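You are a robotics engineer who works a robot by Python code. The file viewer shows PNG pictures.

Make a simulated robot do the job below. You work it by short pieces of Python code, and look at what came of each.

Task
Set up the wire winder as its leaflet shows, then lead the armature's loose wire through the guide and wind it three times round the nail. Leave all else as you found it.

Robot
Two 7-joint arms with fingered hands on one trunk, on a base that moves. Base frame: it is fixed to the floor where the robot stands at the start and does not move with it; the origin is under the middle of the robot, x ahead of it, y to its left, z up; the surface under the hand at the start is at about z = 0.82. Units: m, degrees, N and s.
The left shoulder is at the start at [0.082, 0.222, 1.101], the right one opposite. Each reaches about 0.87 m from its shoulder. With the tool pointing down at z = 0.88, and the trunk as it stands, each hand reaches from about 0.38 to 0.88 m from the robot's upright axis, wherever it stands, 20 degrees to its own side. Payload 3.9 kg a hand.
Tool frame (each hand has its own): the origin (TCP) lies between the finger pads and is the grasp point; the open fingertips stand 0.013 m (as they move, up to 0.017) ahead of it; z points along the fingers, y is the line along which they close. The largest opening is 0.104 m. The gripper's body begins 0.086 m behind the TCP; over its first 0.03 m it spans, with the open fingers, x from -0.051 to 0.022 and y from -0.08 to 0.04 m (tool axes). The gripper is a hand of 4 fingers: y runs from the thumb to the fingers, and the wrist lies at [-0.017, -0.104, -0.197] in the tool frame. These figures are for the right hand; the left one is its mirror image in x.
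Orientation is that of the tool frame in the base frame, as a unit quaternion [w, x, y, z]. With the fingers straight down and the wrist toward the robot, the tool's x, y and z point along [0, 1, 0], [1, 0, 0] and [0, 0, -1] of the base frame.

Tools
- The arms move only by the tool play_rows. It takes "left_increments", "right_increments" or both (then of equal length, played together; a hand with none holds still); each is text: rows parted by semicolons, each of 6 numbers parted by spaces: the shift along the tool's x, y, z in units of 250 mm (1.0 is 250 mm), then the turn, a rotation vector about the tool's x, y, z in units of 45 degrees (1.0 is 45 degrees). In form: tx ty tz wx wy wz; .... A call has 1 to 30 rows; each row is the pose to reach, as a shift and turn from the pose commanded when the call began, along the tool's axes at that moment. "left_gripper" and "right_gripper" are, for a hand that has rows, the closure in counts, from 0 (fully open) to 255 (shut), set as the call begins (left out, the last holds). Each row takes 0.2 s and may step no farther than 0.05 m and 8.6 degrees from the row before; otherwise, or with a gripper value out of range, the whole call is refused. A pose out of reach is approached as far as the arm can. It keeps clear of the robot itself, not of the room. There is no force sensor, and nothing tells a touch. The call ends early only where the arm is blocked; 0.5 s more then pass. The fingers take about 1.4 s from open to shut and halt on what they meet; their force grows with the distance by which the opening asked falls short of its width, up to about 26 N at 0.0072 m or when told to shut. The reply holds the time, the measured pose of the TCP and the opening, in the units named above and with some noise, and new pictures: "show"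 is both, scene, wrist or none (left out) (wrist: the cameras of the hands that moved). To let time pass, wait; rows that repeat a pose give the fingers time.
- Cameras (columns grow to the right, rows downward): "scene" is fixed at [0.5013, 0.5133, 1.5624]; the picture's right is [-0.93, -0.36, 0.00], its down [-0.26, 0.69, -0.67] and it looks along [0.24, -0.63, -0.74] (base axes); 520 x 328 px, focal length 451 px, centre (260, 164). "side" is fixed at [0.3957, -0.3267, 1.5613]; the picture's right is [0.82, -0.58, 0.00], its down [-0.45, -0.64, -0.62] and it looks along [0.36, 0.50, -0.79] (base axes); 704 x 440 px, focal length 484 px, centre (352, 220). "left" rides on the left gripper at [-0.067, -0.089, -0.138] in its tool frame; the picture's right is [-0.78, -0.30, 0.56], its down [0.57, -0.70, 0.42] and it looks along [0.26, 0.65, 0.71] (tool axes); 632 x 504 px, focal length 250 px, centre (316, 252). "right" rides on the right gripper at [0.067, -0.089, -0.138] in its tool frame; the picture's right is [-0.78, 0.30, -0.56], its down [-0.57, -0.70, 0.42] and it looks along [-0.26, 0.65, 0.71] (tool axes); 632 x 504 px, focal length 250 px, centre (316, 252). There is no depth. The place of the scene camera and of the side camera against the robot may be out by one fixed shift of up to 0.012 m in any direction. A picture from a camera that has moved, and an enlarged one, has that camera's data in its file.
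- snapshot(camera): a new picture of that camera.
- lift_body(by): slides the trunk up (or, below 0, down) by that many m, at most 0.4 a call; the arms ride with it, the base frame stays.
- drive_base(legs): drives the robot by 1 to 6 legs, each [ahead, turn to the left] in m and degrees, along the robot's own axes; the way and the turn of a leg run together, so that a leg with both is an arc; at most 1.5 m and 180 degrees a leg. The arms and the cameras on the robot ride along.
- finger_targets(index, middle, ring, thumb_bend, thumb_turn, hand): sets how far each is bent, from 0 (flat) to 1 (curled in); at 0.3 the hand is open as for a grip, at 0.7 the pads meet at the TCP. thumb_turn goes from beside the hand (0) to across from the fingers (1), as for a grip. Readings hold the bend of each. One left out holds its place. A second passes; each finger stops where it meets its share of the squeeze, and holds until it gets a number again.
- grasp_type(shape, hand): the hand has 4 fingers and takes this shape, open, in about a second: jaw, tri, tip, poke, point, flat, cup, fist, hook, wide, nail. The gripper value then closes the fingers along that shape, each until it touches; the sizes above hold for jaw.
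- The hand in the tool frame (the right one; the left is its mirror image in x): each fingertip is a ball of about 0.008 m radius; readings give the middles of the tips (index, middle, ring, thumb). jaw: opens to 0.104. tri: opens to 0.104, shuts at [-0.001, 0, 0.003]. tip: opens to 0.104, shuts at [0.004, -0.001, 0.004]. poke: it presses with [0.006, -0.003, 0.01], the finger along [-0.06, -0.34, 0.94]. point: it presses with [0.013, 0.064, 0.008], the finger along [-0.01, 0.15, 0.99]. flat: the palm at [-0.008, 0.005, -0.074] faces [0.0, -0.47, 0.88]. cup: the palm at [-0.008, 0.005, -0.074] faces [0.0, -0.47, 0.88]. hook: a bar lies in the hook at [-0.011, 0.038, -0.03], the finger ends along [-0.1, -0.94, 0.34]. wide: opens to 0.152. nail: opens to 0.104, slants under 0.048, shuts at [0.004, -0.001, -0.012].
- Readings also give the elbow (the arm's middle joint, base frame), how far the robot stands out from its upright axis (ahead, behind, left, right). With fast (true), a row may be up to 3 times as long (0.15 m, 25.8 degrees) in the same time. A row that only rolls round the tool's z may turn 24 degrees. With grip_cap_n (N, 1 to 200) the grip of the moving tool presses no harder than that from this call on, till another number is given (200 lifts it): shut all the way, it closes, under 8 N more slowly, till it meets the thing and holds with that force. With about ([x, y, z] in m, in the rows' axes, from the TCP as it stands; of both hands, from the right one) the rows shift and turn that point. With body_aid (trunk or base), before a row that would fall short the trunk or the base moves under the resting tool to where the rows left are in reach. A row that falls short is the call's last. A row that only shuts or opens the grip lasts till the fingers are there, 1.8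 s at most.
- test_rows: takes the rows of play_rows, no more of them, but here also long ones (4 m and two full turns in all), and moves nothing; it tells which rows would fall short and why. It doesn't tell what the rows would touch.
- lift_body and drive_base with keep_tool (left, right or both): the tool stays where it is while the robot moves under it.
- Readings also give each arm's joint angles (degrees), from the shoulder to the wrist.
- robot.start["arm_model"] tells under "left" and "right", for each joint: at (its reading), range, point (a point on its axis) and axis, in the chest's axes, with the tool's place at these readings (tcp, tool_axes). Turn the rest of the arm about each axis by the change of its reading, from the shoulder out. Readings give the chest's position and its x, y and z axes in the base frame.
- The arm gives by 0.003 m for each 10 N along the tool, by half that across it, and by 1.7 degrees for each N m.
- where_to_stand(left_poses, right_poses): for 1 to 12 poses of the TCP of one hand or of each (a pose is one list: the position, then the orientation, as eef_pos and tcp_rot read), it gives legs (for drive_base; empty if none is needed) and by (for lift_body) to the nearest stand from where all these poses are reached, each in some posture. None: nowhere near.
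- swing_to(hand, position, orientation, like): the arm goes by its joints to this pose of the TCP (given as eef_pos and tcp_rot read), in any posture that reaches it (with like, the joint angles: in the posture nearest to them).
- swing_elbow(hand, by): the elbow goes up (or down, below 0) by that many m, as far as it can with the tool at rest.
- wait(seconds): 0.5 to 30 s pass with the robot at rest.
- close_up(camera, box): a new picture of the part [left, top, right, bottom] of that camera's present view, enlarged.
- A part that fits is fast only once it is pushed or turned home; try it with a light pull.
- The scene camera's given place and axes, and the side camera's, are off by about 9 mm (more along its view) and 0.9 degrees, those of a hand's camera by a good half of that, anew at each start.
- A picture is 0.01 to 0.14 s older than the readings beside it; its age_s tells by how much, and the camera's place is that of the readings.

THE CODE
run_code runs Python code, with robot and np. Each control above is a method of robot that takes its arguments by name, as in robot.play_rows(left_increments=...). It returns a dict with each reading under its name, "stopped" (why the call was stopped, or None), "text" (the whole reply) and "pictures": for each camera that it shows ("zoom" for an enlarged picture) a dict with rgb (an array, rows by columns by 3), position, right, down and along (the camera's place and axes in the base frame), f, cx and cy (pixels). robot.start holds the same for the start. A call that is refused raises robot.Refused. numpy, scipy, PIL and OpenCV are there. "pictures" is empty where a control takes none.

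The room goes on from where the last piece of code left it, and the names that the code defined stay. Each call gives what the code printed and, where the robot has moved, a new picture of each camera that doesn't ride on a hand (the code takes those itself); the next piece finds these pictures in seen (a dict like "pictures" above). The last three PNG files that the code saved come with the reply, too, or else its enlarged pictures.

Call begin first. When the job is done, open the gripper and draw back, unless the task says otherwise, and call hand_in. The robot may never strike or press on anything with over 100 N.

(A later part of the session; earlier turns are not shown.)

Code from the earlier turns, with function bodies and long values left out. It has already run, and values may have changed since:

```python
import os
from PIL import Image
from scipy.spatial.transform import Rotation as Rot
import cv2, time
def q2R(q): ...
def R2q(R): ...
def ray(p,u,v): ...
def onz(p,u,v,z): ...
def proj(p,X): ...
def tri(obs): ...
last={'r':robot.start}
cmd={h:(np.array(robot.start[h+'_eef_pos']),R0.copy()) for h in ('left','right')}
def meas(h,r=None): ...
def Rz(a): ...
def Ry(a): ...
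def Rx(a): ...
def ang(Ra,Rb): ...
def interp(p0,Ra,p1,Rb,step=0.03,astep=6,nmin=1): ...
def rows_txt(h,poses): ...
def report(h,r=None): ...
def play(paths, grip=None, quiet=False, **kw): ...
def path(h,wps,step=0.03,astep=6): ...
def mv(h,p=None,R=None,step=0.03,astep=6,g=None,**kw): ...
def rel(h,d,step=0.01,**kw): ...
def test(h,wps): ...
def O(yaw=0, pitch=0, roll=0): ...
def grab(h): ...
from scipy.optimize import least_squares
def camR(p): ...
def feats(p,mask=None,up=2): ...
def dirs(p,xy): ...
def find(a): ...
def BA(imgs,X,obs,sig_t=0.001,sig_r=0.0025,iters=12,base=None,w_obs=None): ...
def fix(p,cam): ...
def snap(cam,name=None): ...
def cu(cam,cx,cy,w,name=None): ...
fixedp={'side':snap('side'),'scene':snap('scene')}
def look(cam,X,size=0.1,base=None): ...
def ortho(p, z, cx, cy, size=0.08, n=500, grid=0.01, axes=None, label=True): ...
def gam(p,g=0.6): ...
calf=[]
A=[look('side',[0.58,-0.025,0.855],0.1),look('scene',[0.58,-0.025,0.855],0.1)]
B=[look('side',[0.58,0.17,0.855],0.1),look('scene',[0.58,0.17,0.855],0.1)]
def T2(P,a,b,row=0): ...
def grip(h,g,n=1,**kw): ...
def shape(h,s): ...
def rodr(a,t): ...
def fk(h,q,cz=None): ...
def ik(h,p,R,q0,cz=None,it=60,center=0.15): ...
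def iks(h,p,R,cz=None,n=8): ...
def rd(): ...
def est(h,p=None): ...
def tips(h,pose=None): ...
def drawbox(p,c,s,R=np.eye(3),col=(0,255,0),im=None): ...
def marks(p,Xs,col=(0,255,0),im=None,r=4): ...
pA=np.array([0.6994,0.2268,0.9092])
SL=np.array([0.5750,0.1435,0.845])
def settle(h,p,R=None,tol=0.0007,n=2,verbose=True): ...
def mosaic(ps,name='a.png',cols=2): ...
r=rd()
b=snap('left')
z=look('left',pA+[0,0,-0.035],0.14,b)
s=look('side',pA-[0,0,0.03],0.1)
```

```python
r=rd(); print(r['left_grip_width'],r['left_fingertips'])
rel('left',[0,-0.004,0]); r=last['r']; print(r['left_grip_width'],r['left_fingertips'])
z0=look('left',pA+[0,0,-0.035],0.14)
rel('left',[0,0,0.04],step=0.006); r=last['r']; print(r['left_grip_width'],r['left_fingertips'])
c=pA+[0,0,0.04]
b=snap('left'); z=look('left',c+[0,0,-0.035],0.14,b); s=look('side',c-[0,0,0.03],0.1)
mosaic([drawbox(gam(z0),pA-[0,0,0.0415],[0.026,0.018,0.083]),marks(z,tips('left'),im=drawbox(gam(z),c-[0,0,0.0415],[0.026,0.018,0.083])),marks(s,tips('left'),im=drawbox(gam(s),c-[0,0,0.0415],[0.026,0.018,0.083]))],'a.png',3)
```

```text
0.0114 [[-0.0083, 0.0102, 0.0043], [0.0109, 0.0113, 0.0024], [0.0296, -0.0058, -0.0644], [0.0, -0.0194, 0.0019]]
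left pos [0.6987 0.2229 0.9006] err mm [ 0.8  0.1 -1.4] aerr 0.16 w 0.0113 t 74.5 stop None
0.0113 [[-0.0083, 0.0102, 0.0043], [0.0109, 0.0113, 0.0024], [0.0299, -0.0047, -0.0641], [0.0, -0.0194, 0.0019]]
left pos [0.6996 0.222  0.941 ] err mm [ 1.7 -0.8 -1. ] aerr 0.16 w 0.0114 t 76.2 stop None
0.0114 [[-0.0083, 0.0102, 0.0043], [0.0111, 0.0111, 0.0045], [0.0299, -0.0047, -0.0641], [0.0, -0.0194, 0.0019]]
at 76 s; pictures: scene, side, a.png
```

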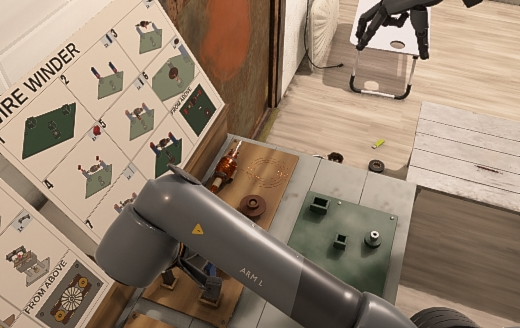

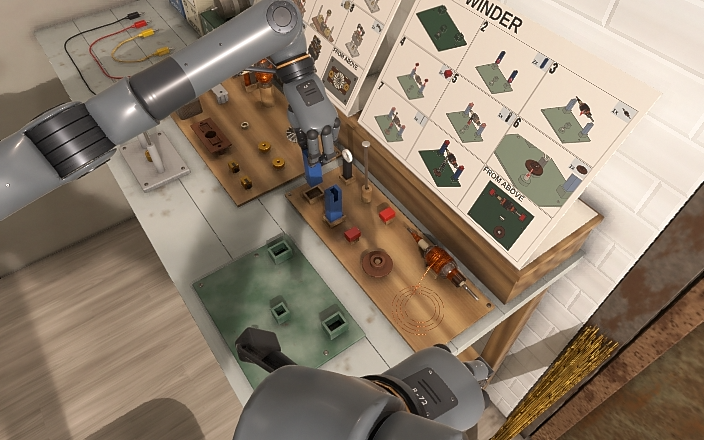

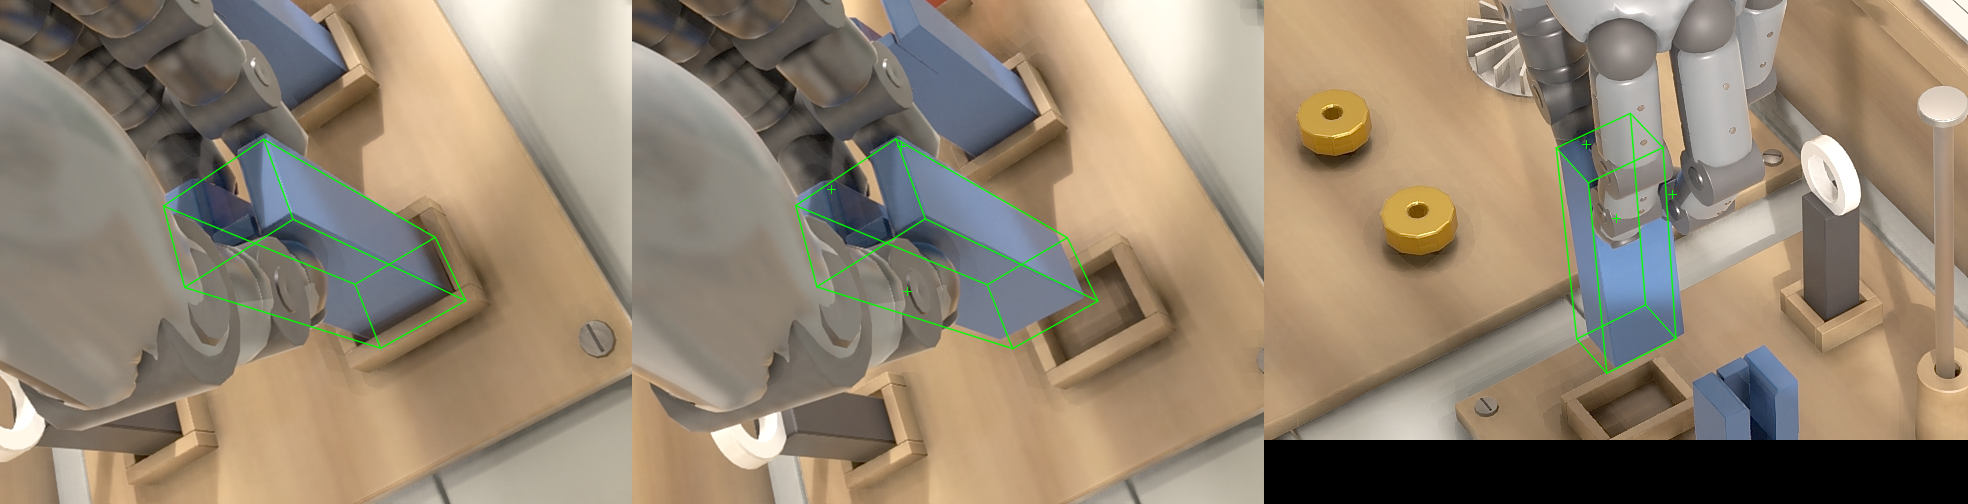

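```python
play({'left':path('left',[([0.64,0.223,0.945],None),([0.574,0.139,0.93],None)],0.02,8)})
def views3(X,size=0.09,h='left'):
    b=snap(h); return [gam(look(h,X,size,b)),gam(look('side',X,0.1)),gam(look('scene',X,0.1))]
V=views3(SL+[0,0,0.03],0.11)
mosaic(V,'a.png',3); print(last['offs'],est('left'))
```

```text
left pos [0.5736 0.1377 0.9281] err mm [-0.4 -1.3 -1.9] aerr 0.26 w 0.0 t 78.5 stop None
[(0, 0), (632, 0), (1336, 0)] (array([0.5746, 0.1381, 0.9285]), array([[ 1.    ,  0.0045, -0.0009],
       [ 0.0045, -1.    ,  0.0042],
       [-0.0009, -0.0042, -1.    ]]))
at 78 s; pictures: scene, side, a.png
```

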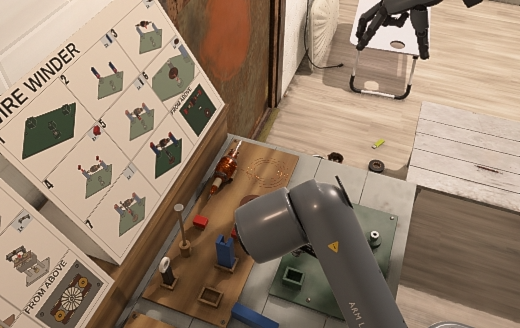

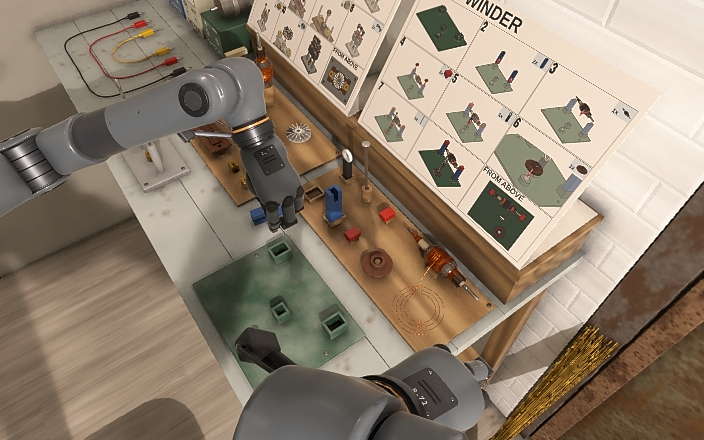

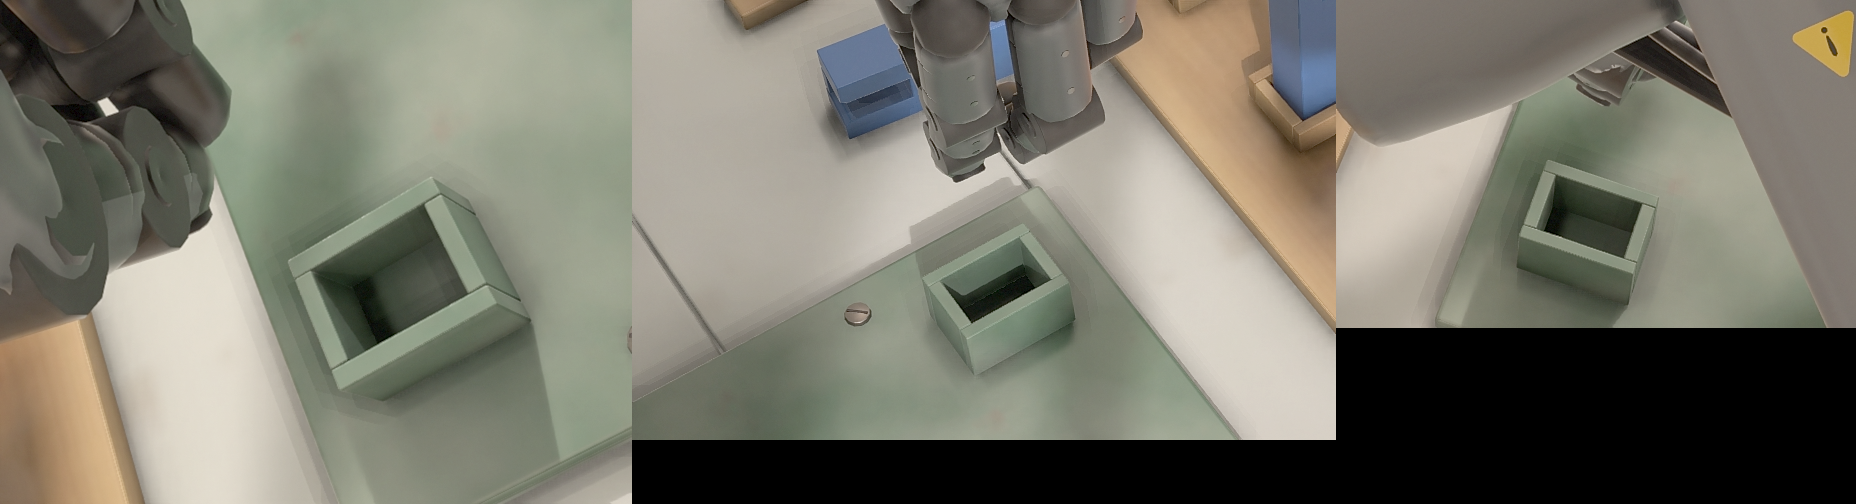

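```python
print(last['r']['left_fingertips'],last['r']['left_bend'])
play({'left':path('left',[([0.574,0.139,0.98],None),([0.50,0.25,1.0],O(-20))],0.04,8)},grip={'left':100})
X=np.array([0.61,0.23,0.835])
V=views3(X,0.2)
mosaic(V,'a.png',3); print(last['offs'],est('left'))
```

```text
[[-0.007, 0.0041, 0.0042], [0.0119, 0.0016, 0.0031], [0.0292, -0.0069, -0.0612], [0.0001, -0.0051, 0.0025]] [0.71, 0.72, 1.0, 0.71, 1.0]
left pos [0.4989 0.2476 0.9984] err mm [-1.1 -2.4 -1.6] aerr 0.33 w 0.0634 t 81.1 stop None
[(0, 0), (632, 0), (1336, 0)] (array([0.4987, 0.2481, 0.9992]), array([[ 0.3393,  0.9406,  0.0055],
       [ 0.9407, -0.3393, -0.0001],
       [ 0.0018,  0.0052, -1.    ]]))
at 81 s; pictures: scene, side, a.png
```

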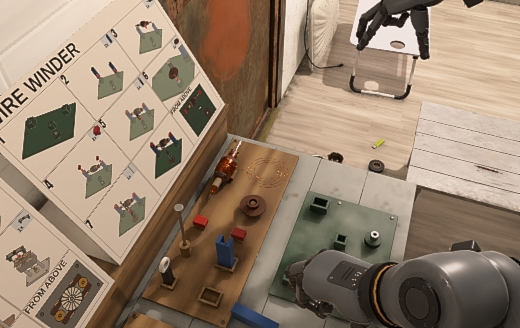

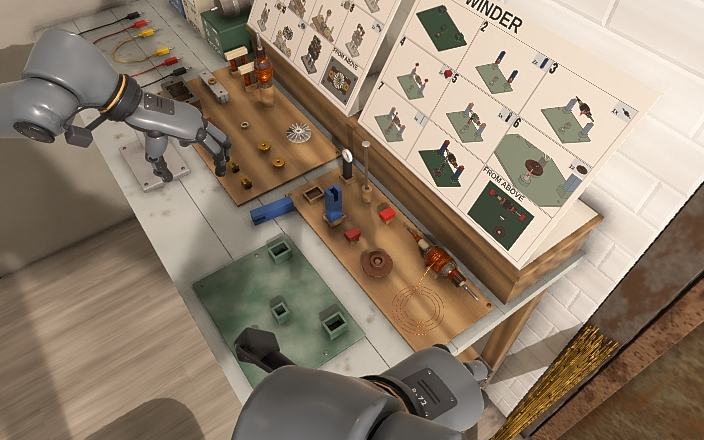

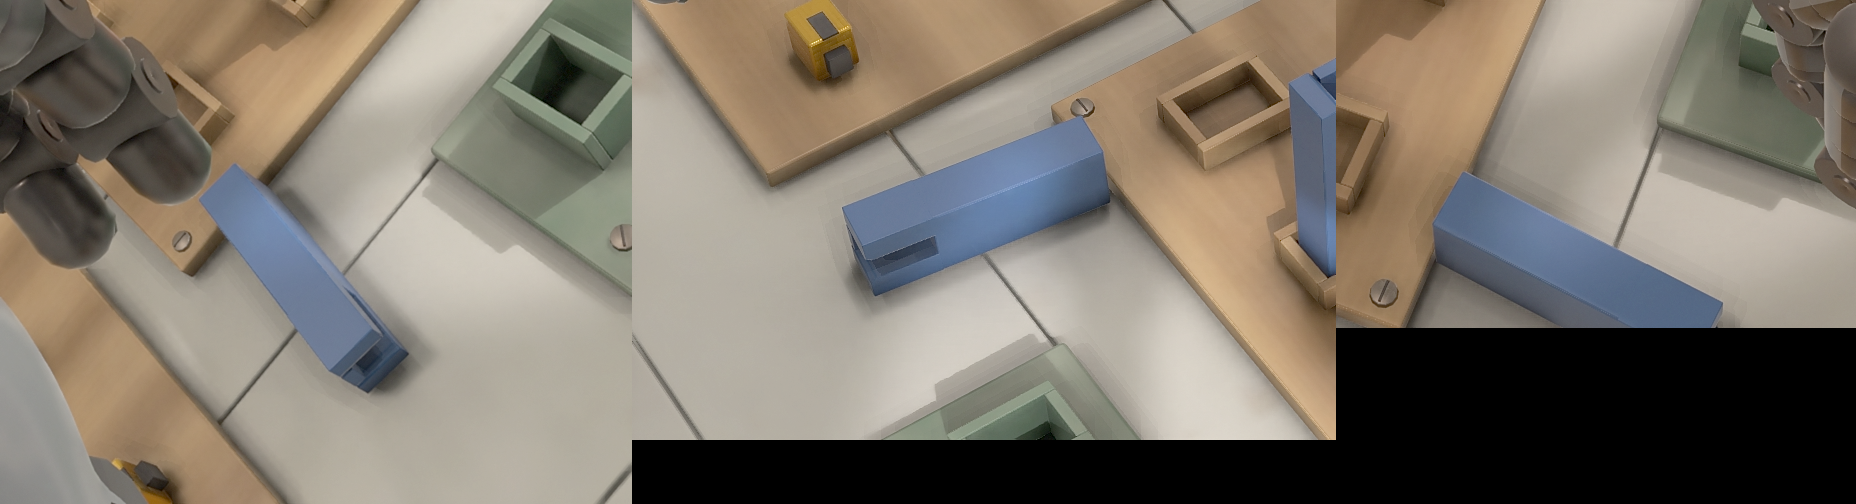

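```python
def crop(p,box,k=2,g=0.7):
    l,t,r,b=box; q=dict(p); q['rgb']=cv2.resize(gam(p,g)['rgb'][t:b,l:r],None,fx=k,fy=k,interpolation=cv2.INTER_CUBIC); q['f']=p['f']*k; q['cx']=(p['cx']-l)*k; q['cy']=(p['cy']-t)*k; return q
mosaic([crop(z,(100,60,480,380),2),crop(s,(250,60,500,390),2),crop(z0,(100,60,480,380),1)],'b.png',3)
def P(k,u,v):
    ox,oy=last['offs'][k]; return (last['ps'][k],u-ox,v-oy)
mosaic(V,'a.png',3)
for a in [((330,369),(843,209)),((378,339),(862,246)),((235,164),(1104,153)),((199,200),(1083,118)),((410,354),(876,295))]:
    print(tri([P(0,*a[0]),P(1,*a[1])]))
```

```text
(array([0.5732, 0.2518, 0.8446]), [0.0001, 0.0001])
(array([0.5707, 0.2367, 0.8414]), [0.0012, 0.0012])
(array([0.6524, 0.2257, 0.8433]), [0.0, 0.0])
(array([0.6549, 0.243 , 0.8427]), [0.0002, 0.0002])
(array([0.5712, 0.235 , 0.8192]), [0.0004, 0.0004])
at 81 s; pictures: b.png, a.png
```

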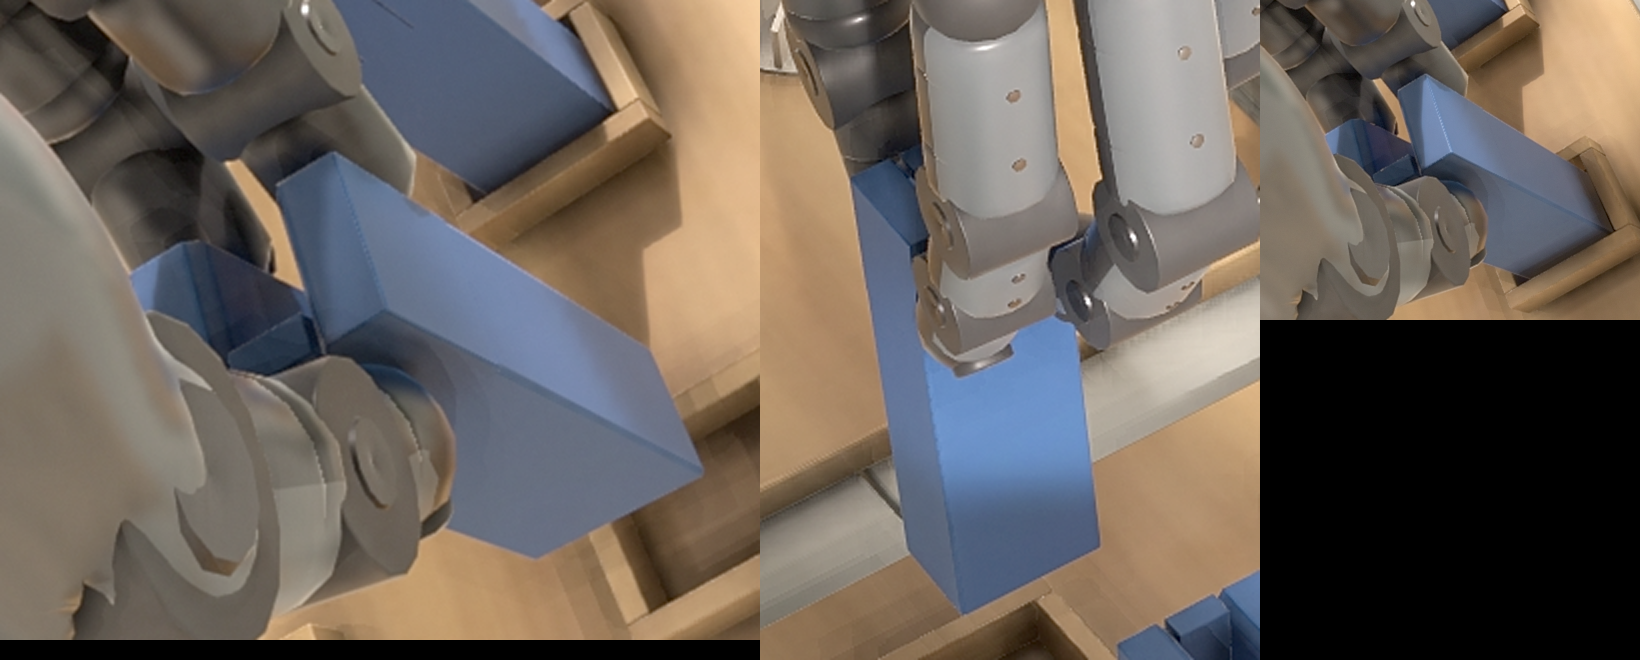

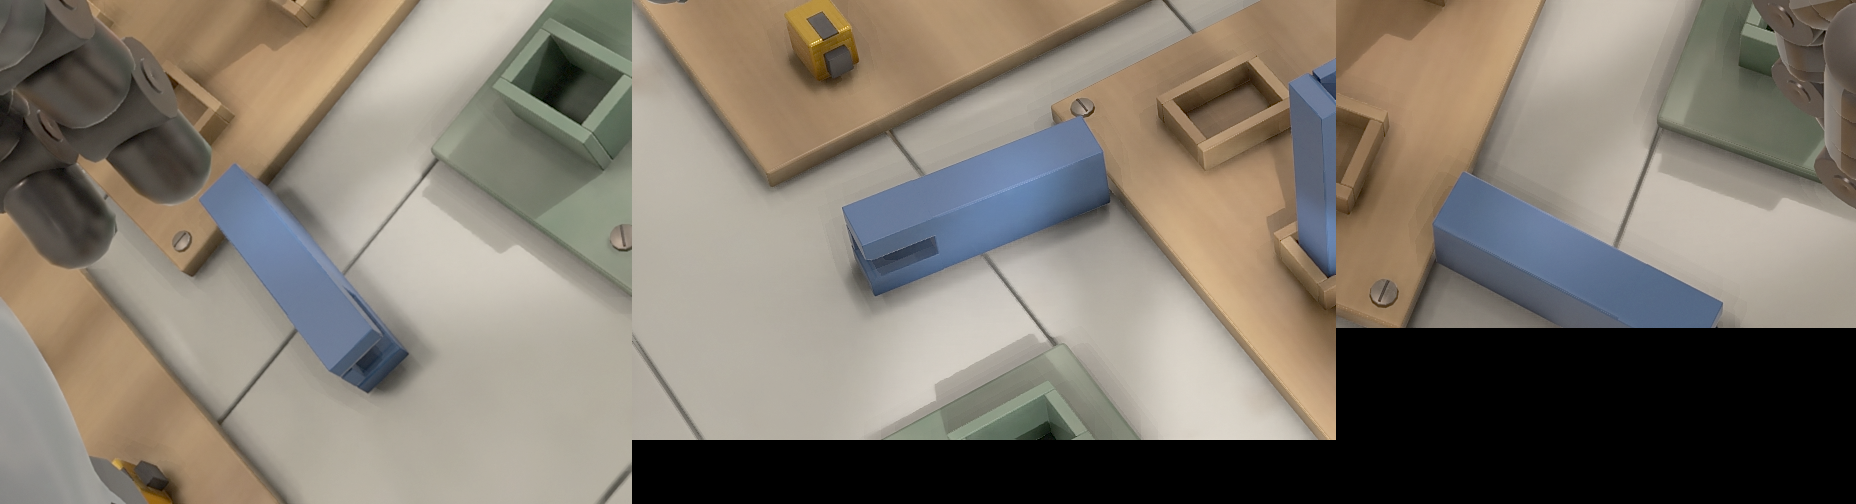

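```python
def frame(y,z):
    z=np.array(z,float); z/=np.linalg.norm(z); y=np.array(y,float); y=y-z*(y@z); y/=np.linalg.norm(y); return np.stack([np.cross(y,z),y,z],1)
top=np.array([0.572,0.2435,0.831]); foot=np.array([0.6537,0.2343,0.831])
a=(top-foot)/np.linalg.norm(top-foot); nrm=np.array([0,0,1.]); o=np.cross(nrm,a); print(a,o)
Rpost0=np.stack([np.cross(o,a),o,a],1)   # post frame: y = open face, z = up
Rpost1=np.eye(3)
for al in (30,40):
  s_,c_=np.sin(np.radians(al)),np.cos(np.radians(al))
  for h,sg_ in (('left',1),('right',-1)):
    Rg=frame(sg_*o,-s_*a-c_*nrm); Rf=Rpost1@Rpost0.T@Rg
    pg=top-a*0.038+[0,0,0.005]; pf=np.array([0.576,-0.03,0.872])
    print(al,h,'pick',[(np.round(q).astype(int).tolist(),int(mg)) for q,mg in iks(h,pg,Rg)[:3]])
    print(al,h,'put ',[(np.round(q).astype(int).tolist(),int(mg)) for q,mg in iks(h,pf,Rf)[:3]])
print(last['r']['left_joint angles'],last['r']['right_joint angles'])
```

```text
[-0.9937  0.1119  0.    ] [-0.1119 -0.9937  0.    ]
30 left pick [([44, 75, -54, 85, -54, 49, 72], 59), ([29, 59, -23, 82, -79, 65, 79], 50), ([30, 64, -25, 104, 96, -60, -79], 39)]
30 left put  [([114, 10, -119, 101, 71, -97, -134], 18), ([107, 11, -107, 80, -119, 102, 23], 13), ([27, -13, -48, 79, -57, -104, 151], 10)]
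30 right pick [([102, 12, -108, 76, 59, -24, 24], 35), ([78, 11, -78, 75, 48, -44, 0], 33), ([72, 6, -56, 56, -125, 48, 146], 25)]
30 right put  [([112, 20, -122, 111, 64, -98, -132], 17), ([21, -6, -45, 90, -58, -101, 146], 13), ([106, 21, -108, 92, -123, 101, 26], 13)]
40 left pick [([21, 59, -19, 88, -79, 56, 72], 56), ([42, 80, -60, 92, -43, 35, 58], 51), ([23, 68, -24, 110, 95, -48, -84], 33)]
40 left put  [([114, 13, -116, 101, 76, -94, -144], 21), ([105, 14, -102, 79, -116, 101, 13], 13), ([28, -14, -34, 98, 121, 110, -58], 5)]
40 right pick [([76, 11, -82, 78, 31, -44, 9], 34), ([103, 12, -113, 79, 34, -26, 45], 33), ([69, 7, -56, 64, -140, 48, 153], 19)]
40 right put  [([112, 24, -118, 111, 69, -94, -142], 20), ([103, 25, -102, 91, -120, 101, 14], 14), ([22, -9, -31, 108, 123, 107, -64], 8)]
[20.9, 82.7, -1.1, 134.7, 79.0, -76.1, 33.1] [73.6, 95.8, -45.7, 108.5, -89.5, 77.9, -144.9]
at 81 s; pictures: none, as the robot has not moved
```

```python
print('other tray corner',onz(*P(1,770,175),0.826))
al=30; s_,c_=np.sin(np.radians(al)),np.cos(np.radians(al))
Rg=frame(o,-s_*a-c_*nrm); pg=top-a*0.036; pg[2]=0.836
pg=pg+o*0.002
Rstand=O(0,0,-60)
print(Rstand@Rg.T@Rpost0)
test('left',[([0.54,0.24,0.98],O(-60,0,10)),(pg+[0,0,0.08],Rg),(pg,Rg),(pg+[0,0,0.09],Rg),([0.55,0.18,0.95],O(-48,0,-15)),([0.50,0.13,0.92],Rstand),([0.50,0.13,0.872],Rstand)])
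```

```text
other tray corner [0.5652 0.2935 0.826 ]
[[ 0.  1.  0.]
 [-1.  0. -0.]
 [-0.  0.  1.]]
every row is in reach
left fingertips at the last pose, as now bent (base frame): [[0.539, 0.121, 0.878], [0.54, 0.132, 0.86], [0.493, 0.191, 0.872], [0.46, 0.127, 0.87]]
at 81 s; pictures: scene, side
```

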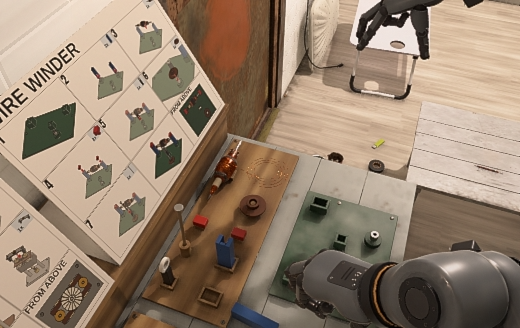

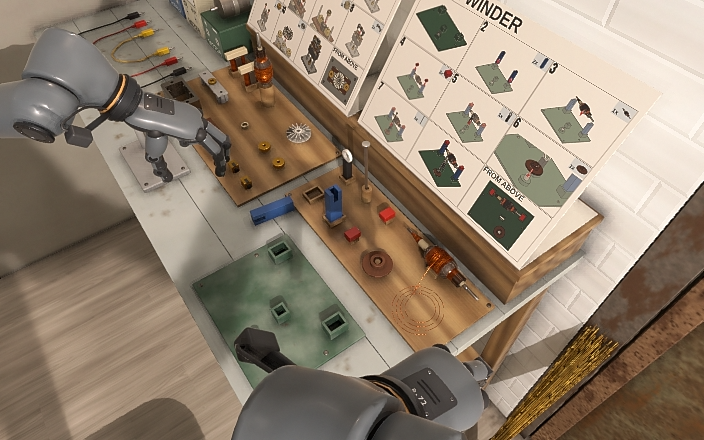

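```python
play({'left':path('left',[([0.54,0.24,0.98],O(-60,0,10)),(pg+[0,0,0.08],Rg),(pg+[0,0,0.03],Rg)],0.03,8)},grip={'left':150})
settle('left',pg+[0,0,0.03])
print(last['r']['left_elbow'],last['r']['left_joint angles'])
V=views3(pg+[0,0,0.01],0.14)
cen=(top+foot)/2
mosaic([marks(v,tips('left'),im=drawbox(v,cen,[0.026,0.018,0.082],Rpost0)) for v in V],'a.png',3)
```

```text
left pos [0.6072 0.236  0.8667] err mm [-0.4 -1.5  0.7] aerr 0.14 w 0.0432 t 84.4 stop None
settled [0.6071 0.2376 0.8643] err [-0.4  0.1 -1.7] cmd off [ 0.9 -0.4 -0.4]
[0.2073, 0.4557, 0.9723] [27.8, 59.9, -17.0, 106.0, 91.9, -67.6, -75.5]
at 85 s; pictures: scene, side, a.png
```

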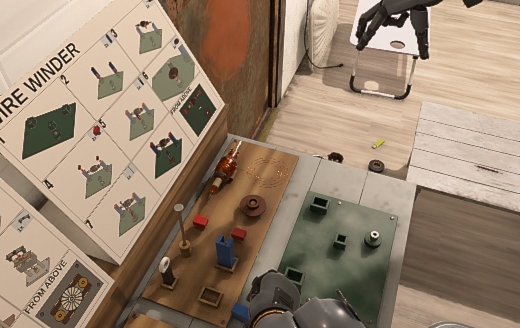

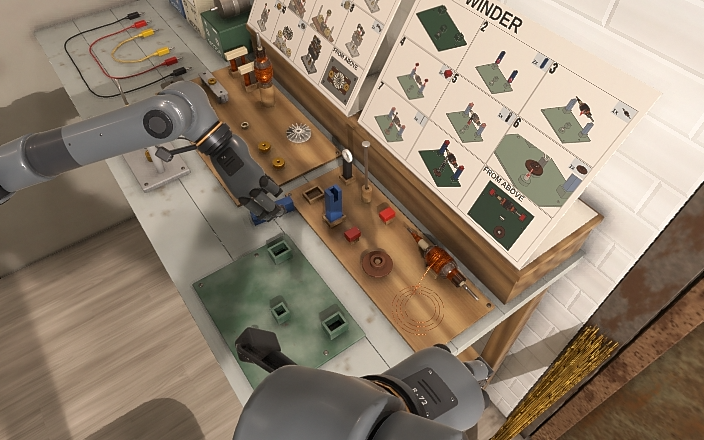

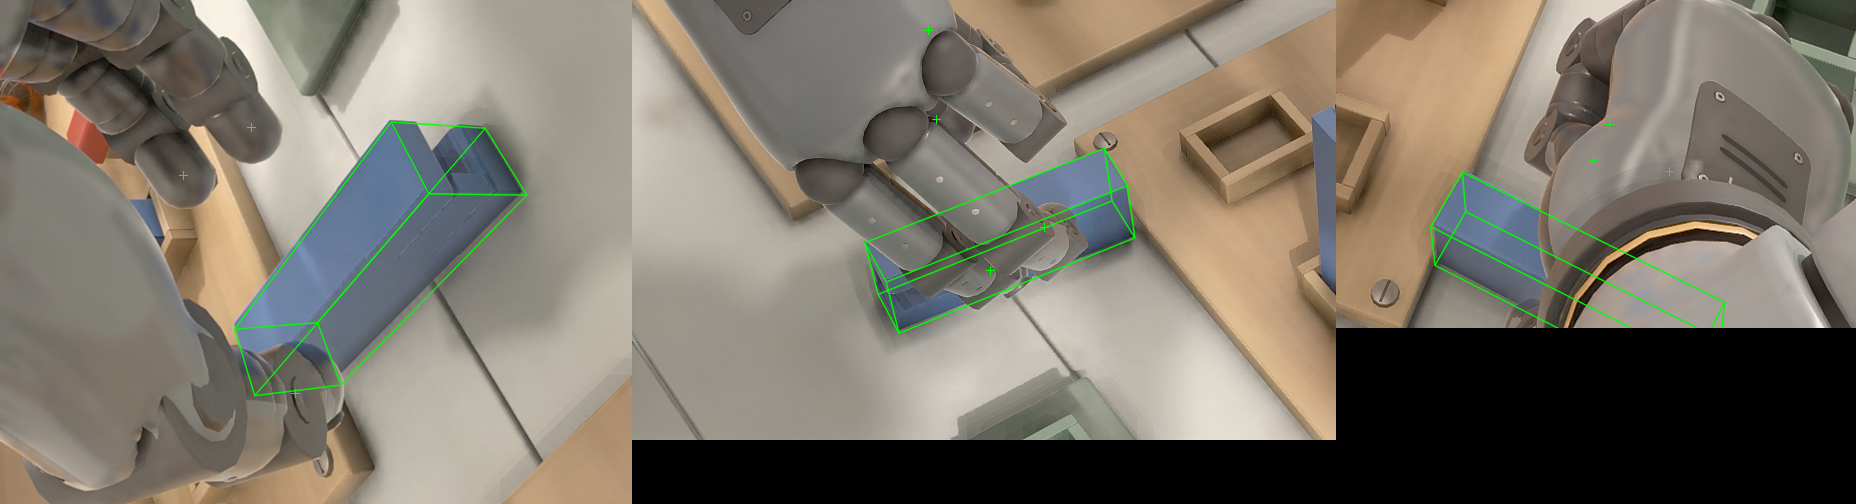

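```python
def ft(h='left'):
    r=last['r']; print(r['t'],r[h+'_grip_width'],np.round(np.array(r[h+'_fingertips'])*1e3,1).tolist(),r[h+'_bend'])
rel('left',[0,0,-0.0285]); print(est('left')[0])
grip('left',200,grip_cap_n=200); ft()
grip('left',255); ft()
for i in range(3): rd(); ft()
V=views3(pg,0.14)
mosaic([marks(v,tips('left'),im=drawbox(v,cen,[0.026,0.018,0.082],Rpost0)) for v in V],'a.png',3)
```

```text
left pos [0.6083 0.2369 0.8368] err mm [-0.2 -0.2 -0.3] aerr 0.16 w 0.0432 t 86.4 stop None
[0.6089 0.237  0.8374]
87.9 0.0218 [[-7.9, 18.9, 4.1], [11.2, 21.5, 3.7], [29.8, -6.8, -54.4], [0.1, -22.9, 3.6]] [0.62, 0.61, 0.95, 0.61, 1.0]
88.8 0.0151 [[-8.4, 15.3, 4.1], [11.1, 14.6, 3.6], [30.2, -7.2, -54.8], [-0.3, -14.3, 2.1]] [0.65, 0.65, 0.96, 0.65, 1.0]
89.3 0.0137 [[-8.4, 15.3, 4.1], [11.4, 14.8, 4.3], [29.7, -7.8, -59.6], [-0.3, -14.3, 2.1]] [0.65, 0.65, 0.99, 0.65, 1.0]
89.8 0.0137 [[-8.4, 15.3, 4.1], [11.4, 14.8, 4.3], [30.3, -5.6, -63.7], [-0.3, -14.3, 2.1]] [0.65, 0.65, 1.0, 0.65, 1.0]
90.3 0.0139 [[-8.4, 15.3, 4.1], [11.2, 14.9, 3.6], [30.2, -4.6, -64.0], [-0.3, -14.3, 2.1]] [0.65, 0.65, 1.0, 0.65, 1.0]
at 90 s; pictures: scene, side, a.png
```

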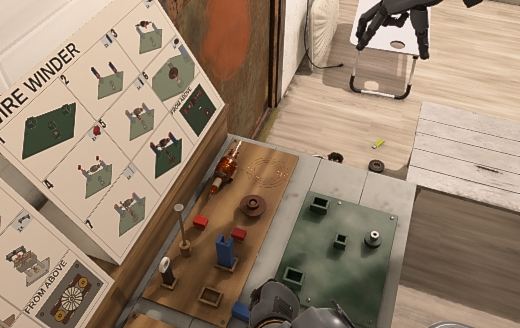

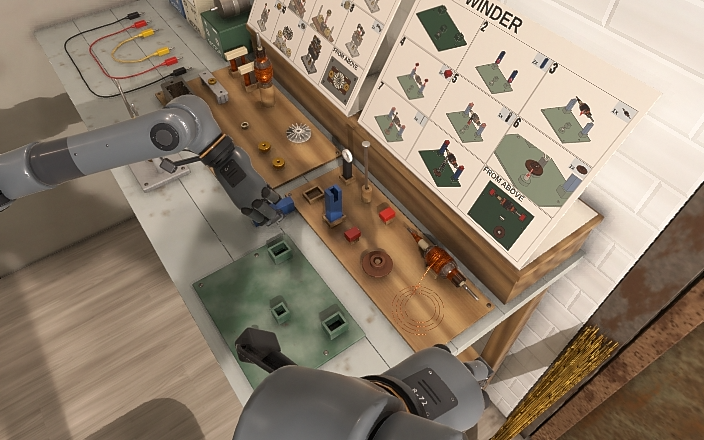

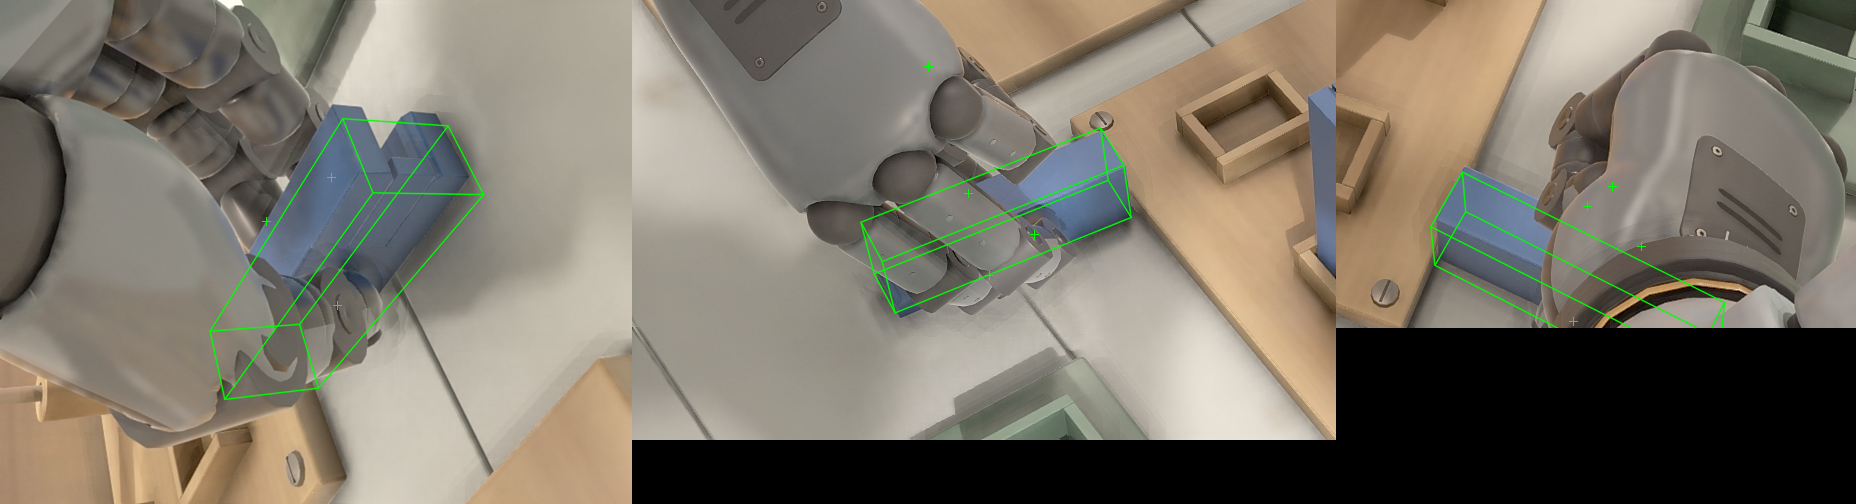

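```python
def hv(h='left',w=200,c=None):
    c=c or ((345,300) if h=='left' else (287,300)); return gam(cu(h,c[0],c[1],w))
L=[hv()]
rel('left',[-0.003,0,0.012],step=0.004); ft(); L.append(hv())
rd();rd();rd(); ft(); L.append(hv())
p0=cmd['left'][0].copy()
play({'left':path('left',[(p0+[-0.04,0,0],None),(p0+[-0.04,-0.02,0],None),(p0,None)],0.02)}); ft(); L.append(hv())
mosaic(L,'a.png',2)
```

```text
left pos [0.6055 0.2371 0.8488] err mm [ 0.  -0.  -0.3] aerr 0.16 w 0.0139 t 91.5 stop None
91.5 0.0139 [[-8.4, 15.3, 4.1], [11.2, 14.9, 3.6], [30.2, -4.6, -64.0], [-0.3, -14.3, 2.1]] [0.65, 0.65, 1.0, 0.65, 1.0]
93.0 0.0139 [[-8.4, 15.3, 4.1], [11.2, 14.9, 3.6], [30.2, -4.6, -64.0], [-0.3, -14.3, 2.1]] [0.65, 0.65, 1.0, 0.65, 1.0]
left pos [0.6061 0.2359 0.8499] err mm [ 0.6 -1.2  0.8] aerr 0.16 w 0.0139 t 94.7 stop None
94.7 0.0139 [[-8.4, 15.3, 4.1], [11.2, 14.9, 3.6], [30.2, -4.6, -64.0], [-0.3, -14.3, 2.1]] [0.65, 0.65, 1.0, 0.65, 1.0]
at 95 s; pictures: scene, side, a.png
```

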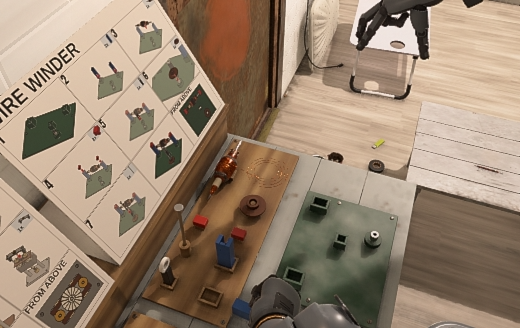

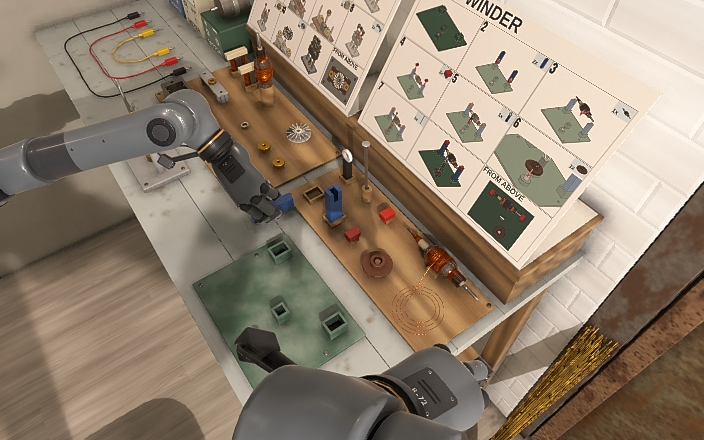

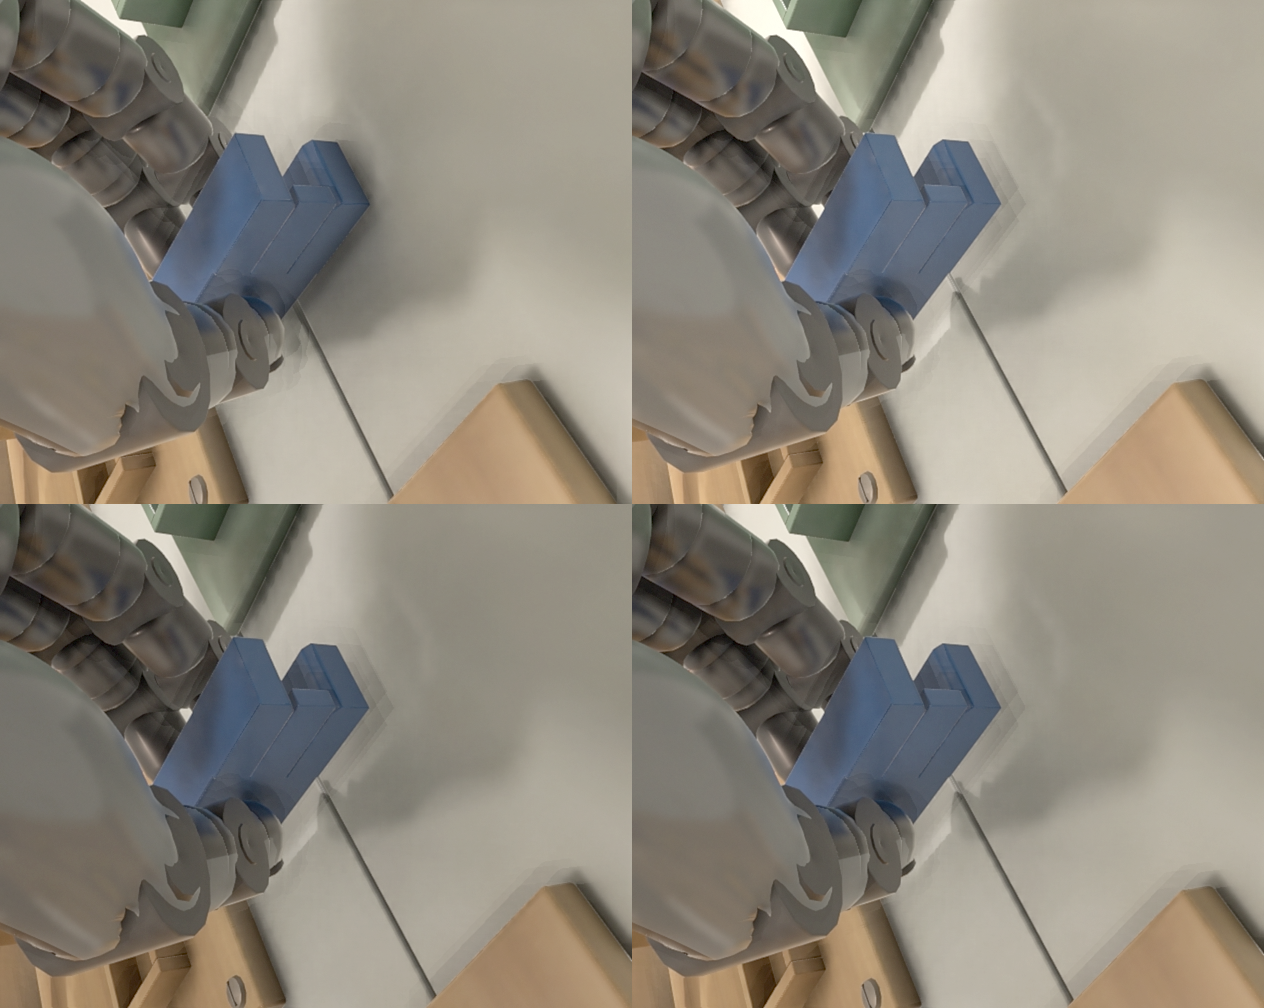

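```python
def show(h,p,R,n=2): return [(np.round(q).astype(int).tolist(),int(mg)) for q,mg in iks(h,p,R)[:n]]
for psi in (0,25,45):
    print(psi,'L',show('left',[0.50,0.10,0.872],O(psi,0,-60)))
    print(psi,'R',show('right',[0.50,0.10,0.875],O(psi,0,-40)))
print('R put',show('right',[0.576,-0.03,0.875],O(90,0,-40),3))
print('L pickB',show('left',[0.70,0.157,0.875],O(-90,0,40),3))
print('L putB',show('left',[0.575,0.143,0.875],O(-90,0,40),3))
```

```text
0 L [([81, 89, -102, 119, -134, -7, -67], 25), ([2, 56, -15, 113, -89, 34, -150], 21)]
0 R [([114, 6, -104, 89, 79, -97, 90], 17), ([112, 4, -98, 67, -107, 98, -112], 16)]
25 L [([-5, 49, -8, 131, -145, 41, -93], 12), ([6, 70, -20, 134, -153, 37, -65], 10)]
25 R [([108, 15, -92, 88, -122, 90, -121], 25), ([98, 17, -95, 106, 49, -98, 74], 17)]
45 L [([-5, 37, -40, 136, -27, -62, 127], 7)]
45 R [([103, 25, -89, 101, -131, 79, -131], 32), ([81, 25, -87, 115, 27, -92, 52], 22)]
R put [([41, 50, -37, 105, -113, 52, 125], 38), ([111, 61, -126, 107, -59, 0, 116], 20), ([46, 57, -54, 124, 48, -46, -25], 20)]
L pickB [([69, 66, -80, 78, -48, 30, 76], 65), ([44, 48, -29, 74, -91, 54, 88], 60), ([48, 57, -42, 97, 81, -46, -64], 46)]
L putB [([26, 61, -24, 106, -96, 50, 105], 38), ([67, 84, -81, 109, -65, 20, 96], 35), ([30, 70, -35, 127, 67, -43, -46], 16)]
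at 95 s; pictures: none, as the robot has not moved
```

```python
r=play({'left':path('left',[(pg+[-0.02,0,0.08],Rg),([0.55,0.18,0.93],O(-48,0,-15)),([0.51,0.105,0.92],Rstand),([0.51,0.105,0.89],Rstand)],0.015,5)}); ft(); print(r['left_joint angles'],r['left_elbow'])
V=views3(np.array([0.51,0.105,0.875]),0.14)
e,Re=est('left'); c_in=Rg.T@(cen-pg); R_in=Rg.T@Rpost0
mosaic([drawbox(v,e+Re@c_in,[0.026,0.018,0.082],Re@R_in) for v in V],'a.png',3)
```

```text
left pos [0.5091 0.1048 0.8893] err mm [-0.9 -0.2 -0.7] aerr 0.20 w 0.0128 t 102.4 stop None
102.4 0.0128 [[-8.4, 15.3, 4.1], [11.3, 14.2, 3.4], [29.7, -3.3, -63.9], [0.0, -13.9, 3.2]] [0.65, 0.66, 1.0, 0.65, 1.0]
[1.1, 56.4, -15.8, 133.2, 62.4, -36.8, 63.8] [0.104, 0.459, 0.9193]
at 102 s; pictures: scene, side, a.png
```

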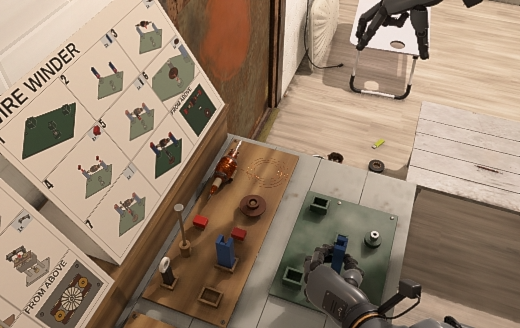

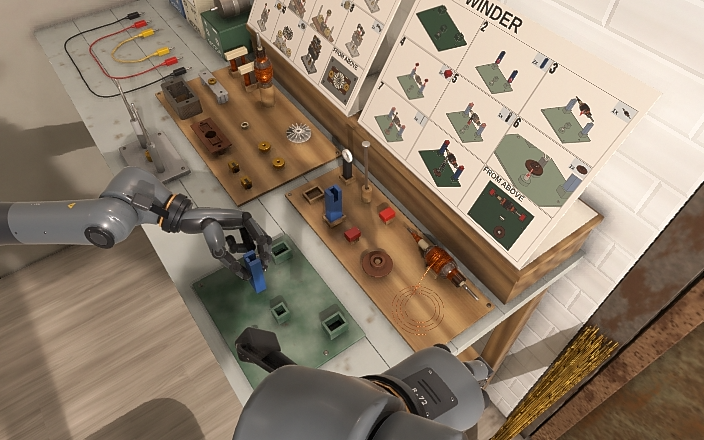

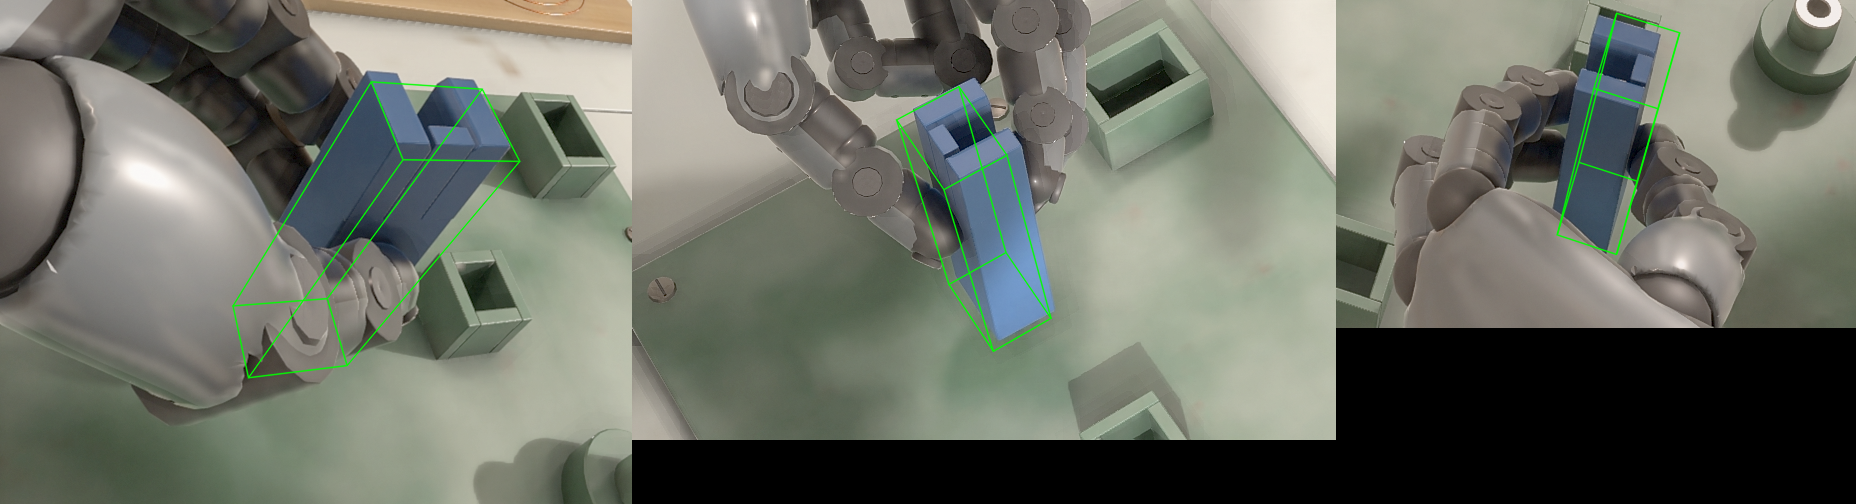

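```python
def fitpose(picks,c0,R0_,scale=1e-3,wts=None):
    # picks: (view index, u, v, model point mm)
    ob=[(P(k,u,v),np.array(m,float)*scale) for k,u,v,m in picks]
    def res(x):
        R=Rot.from_rotvec(x[3:]).as_matrix()@R0_; out=[]
        for (p,u,v),m in ob:
            X=c0+x[:3]+R@m; d=(X-p['position'])@p['along']
            out+=list((proj(p,X)-[u,v])*d/p['f']*1000)
        return np.r_[out,x[3:]*0.3]
    s=least_squares(res,np.zeros(6),loss='soft_l1',f_scale=0.5)
    R=Rot.from_rotvec(s.x[3:]).as_matrix()@R0_
    print('res mm',np.round(s.fun[:-3],1)); print('c',c0+s.x[:3],'up',R[:,2],'rotvec deg',np.degrees(s.x[3:]))
    return c0+s.x[:3],R
mosaic(V,'b.png',3); os.remove('b.png')
c,R=fitpose([(0,371,71,(-13,9,41)),(0,400,146,(-13,-9,41)),(0,510,146,(13,-9,41)),(0,473,79,(13,9,41)),
 (1,999,342,(13,-9,-41)),(1,1053,312,(13,9,-41)),(1,913,110,(-13,-9,41)),(1,974,79,(-13,9,41)),(1,1019,141,(13,9,41)),(1,960,172,(13,-9,41)),
 (2,1596,16,(13,9,41)),(2,1659,33,(13,-9,41)),(2,1577,82,(-13,9,41)),(2,1640,98,(-13,-9,41))],e+Re@c_in,Re@R_in)
c_in=Re.T@(c-e); R_in=Re.T@R
print('plate screws z',tri([(V[1],661-632,290),(fixedp['scene'],*proj(fixedp['scene'],onz(V[1],661-632,290,0.826)))])[0])
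print(tri([(B[0],247,781-440),(calf[11],*proj(calf[11],onz(B[0],247,781-440,0.826)))])[0])
print('plate',tri([(A[0],297,436),(A[1],1090-704,181)]))
```

```text
res mm [-1.5 -1.1 -0.9 -1.3 -0.3 -0.4 -0.4 -0.6 -0.6  0.2  0.4 -0.3 -0.2  0.3  0.1  0.   1.   2.   0.   2.5  1.2 -1.5  1.3 -1.1  0.2  0.6  0.6  1.5]
c [0.5097 0.1007 0.8834] up [ 0.0278 -0.026   0.9993] rotvec deg [1.4166 1.6772 0.0586]
plate screws z [0.4318 0.169  0.826 ]
[0.5397 0.1695 0.826 ]
plate (array([ 0.5411, -0.0556,  0.8262]), [0.0002, 0.0002])
at 102 s; pictures: none, as the robot has not moved
```

```python
def align_up(R):
    u=R[:,2]; ax=np.cross(u,[0,0,1.]); s=np.linalg.norm(ax); return Rot.from_rotvec(ax/s*np.arcsin(s)).as_matrix()
Rn_=align_up(R)@cmd['left'][1]
mv('left',cmd['left'][0]+[0,0,-0.010],Rn_,step=0.005)
rel('left',[0,0,-0.0085],step=0.002)
e,Re=est('left'); print(e,e+Re@c_in)
V=views3(np.array([0.51,0.10,0.865]),0.14)
mosaic([drawbox(v,e+Re@c_in,[0.026,0.018,0.082],Re@R_in) for v in V],'a.png',3)
```

```text
left pos [0.5099 0.1047 0.8785] err mm [-0.1 -0.3 -1.5] aerr 0.15 w 0.0128 t 103.3 stop None
left pos [0.511  0.1046 0.8719] err mm [ 1.  -0.4  0.4] aerr 0.12 w 0.0128 t 104.4 stop None
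[0.5109 0.104  0.8715] [0.5123 0.0999 0.8661]
at 104 s; pictures: scene, side, a.png
```

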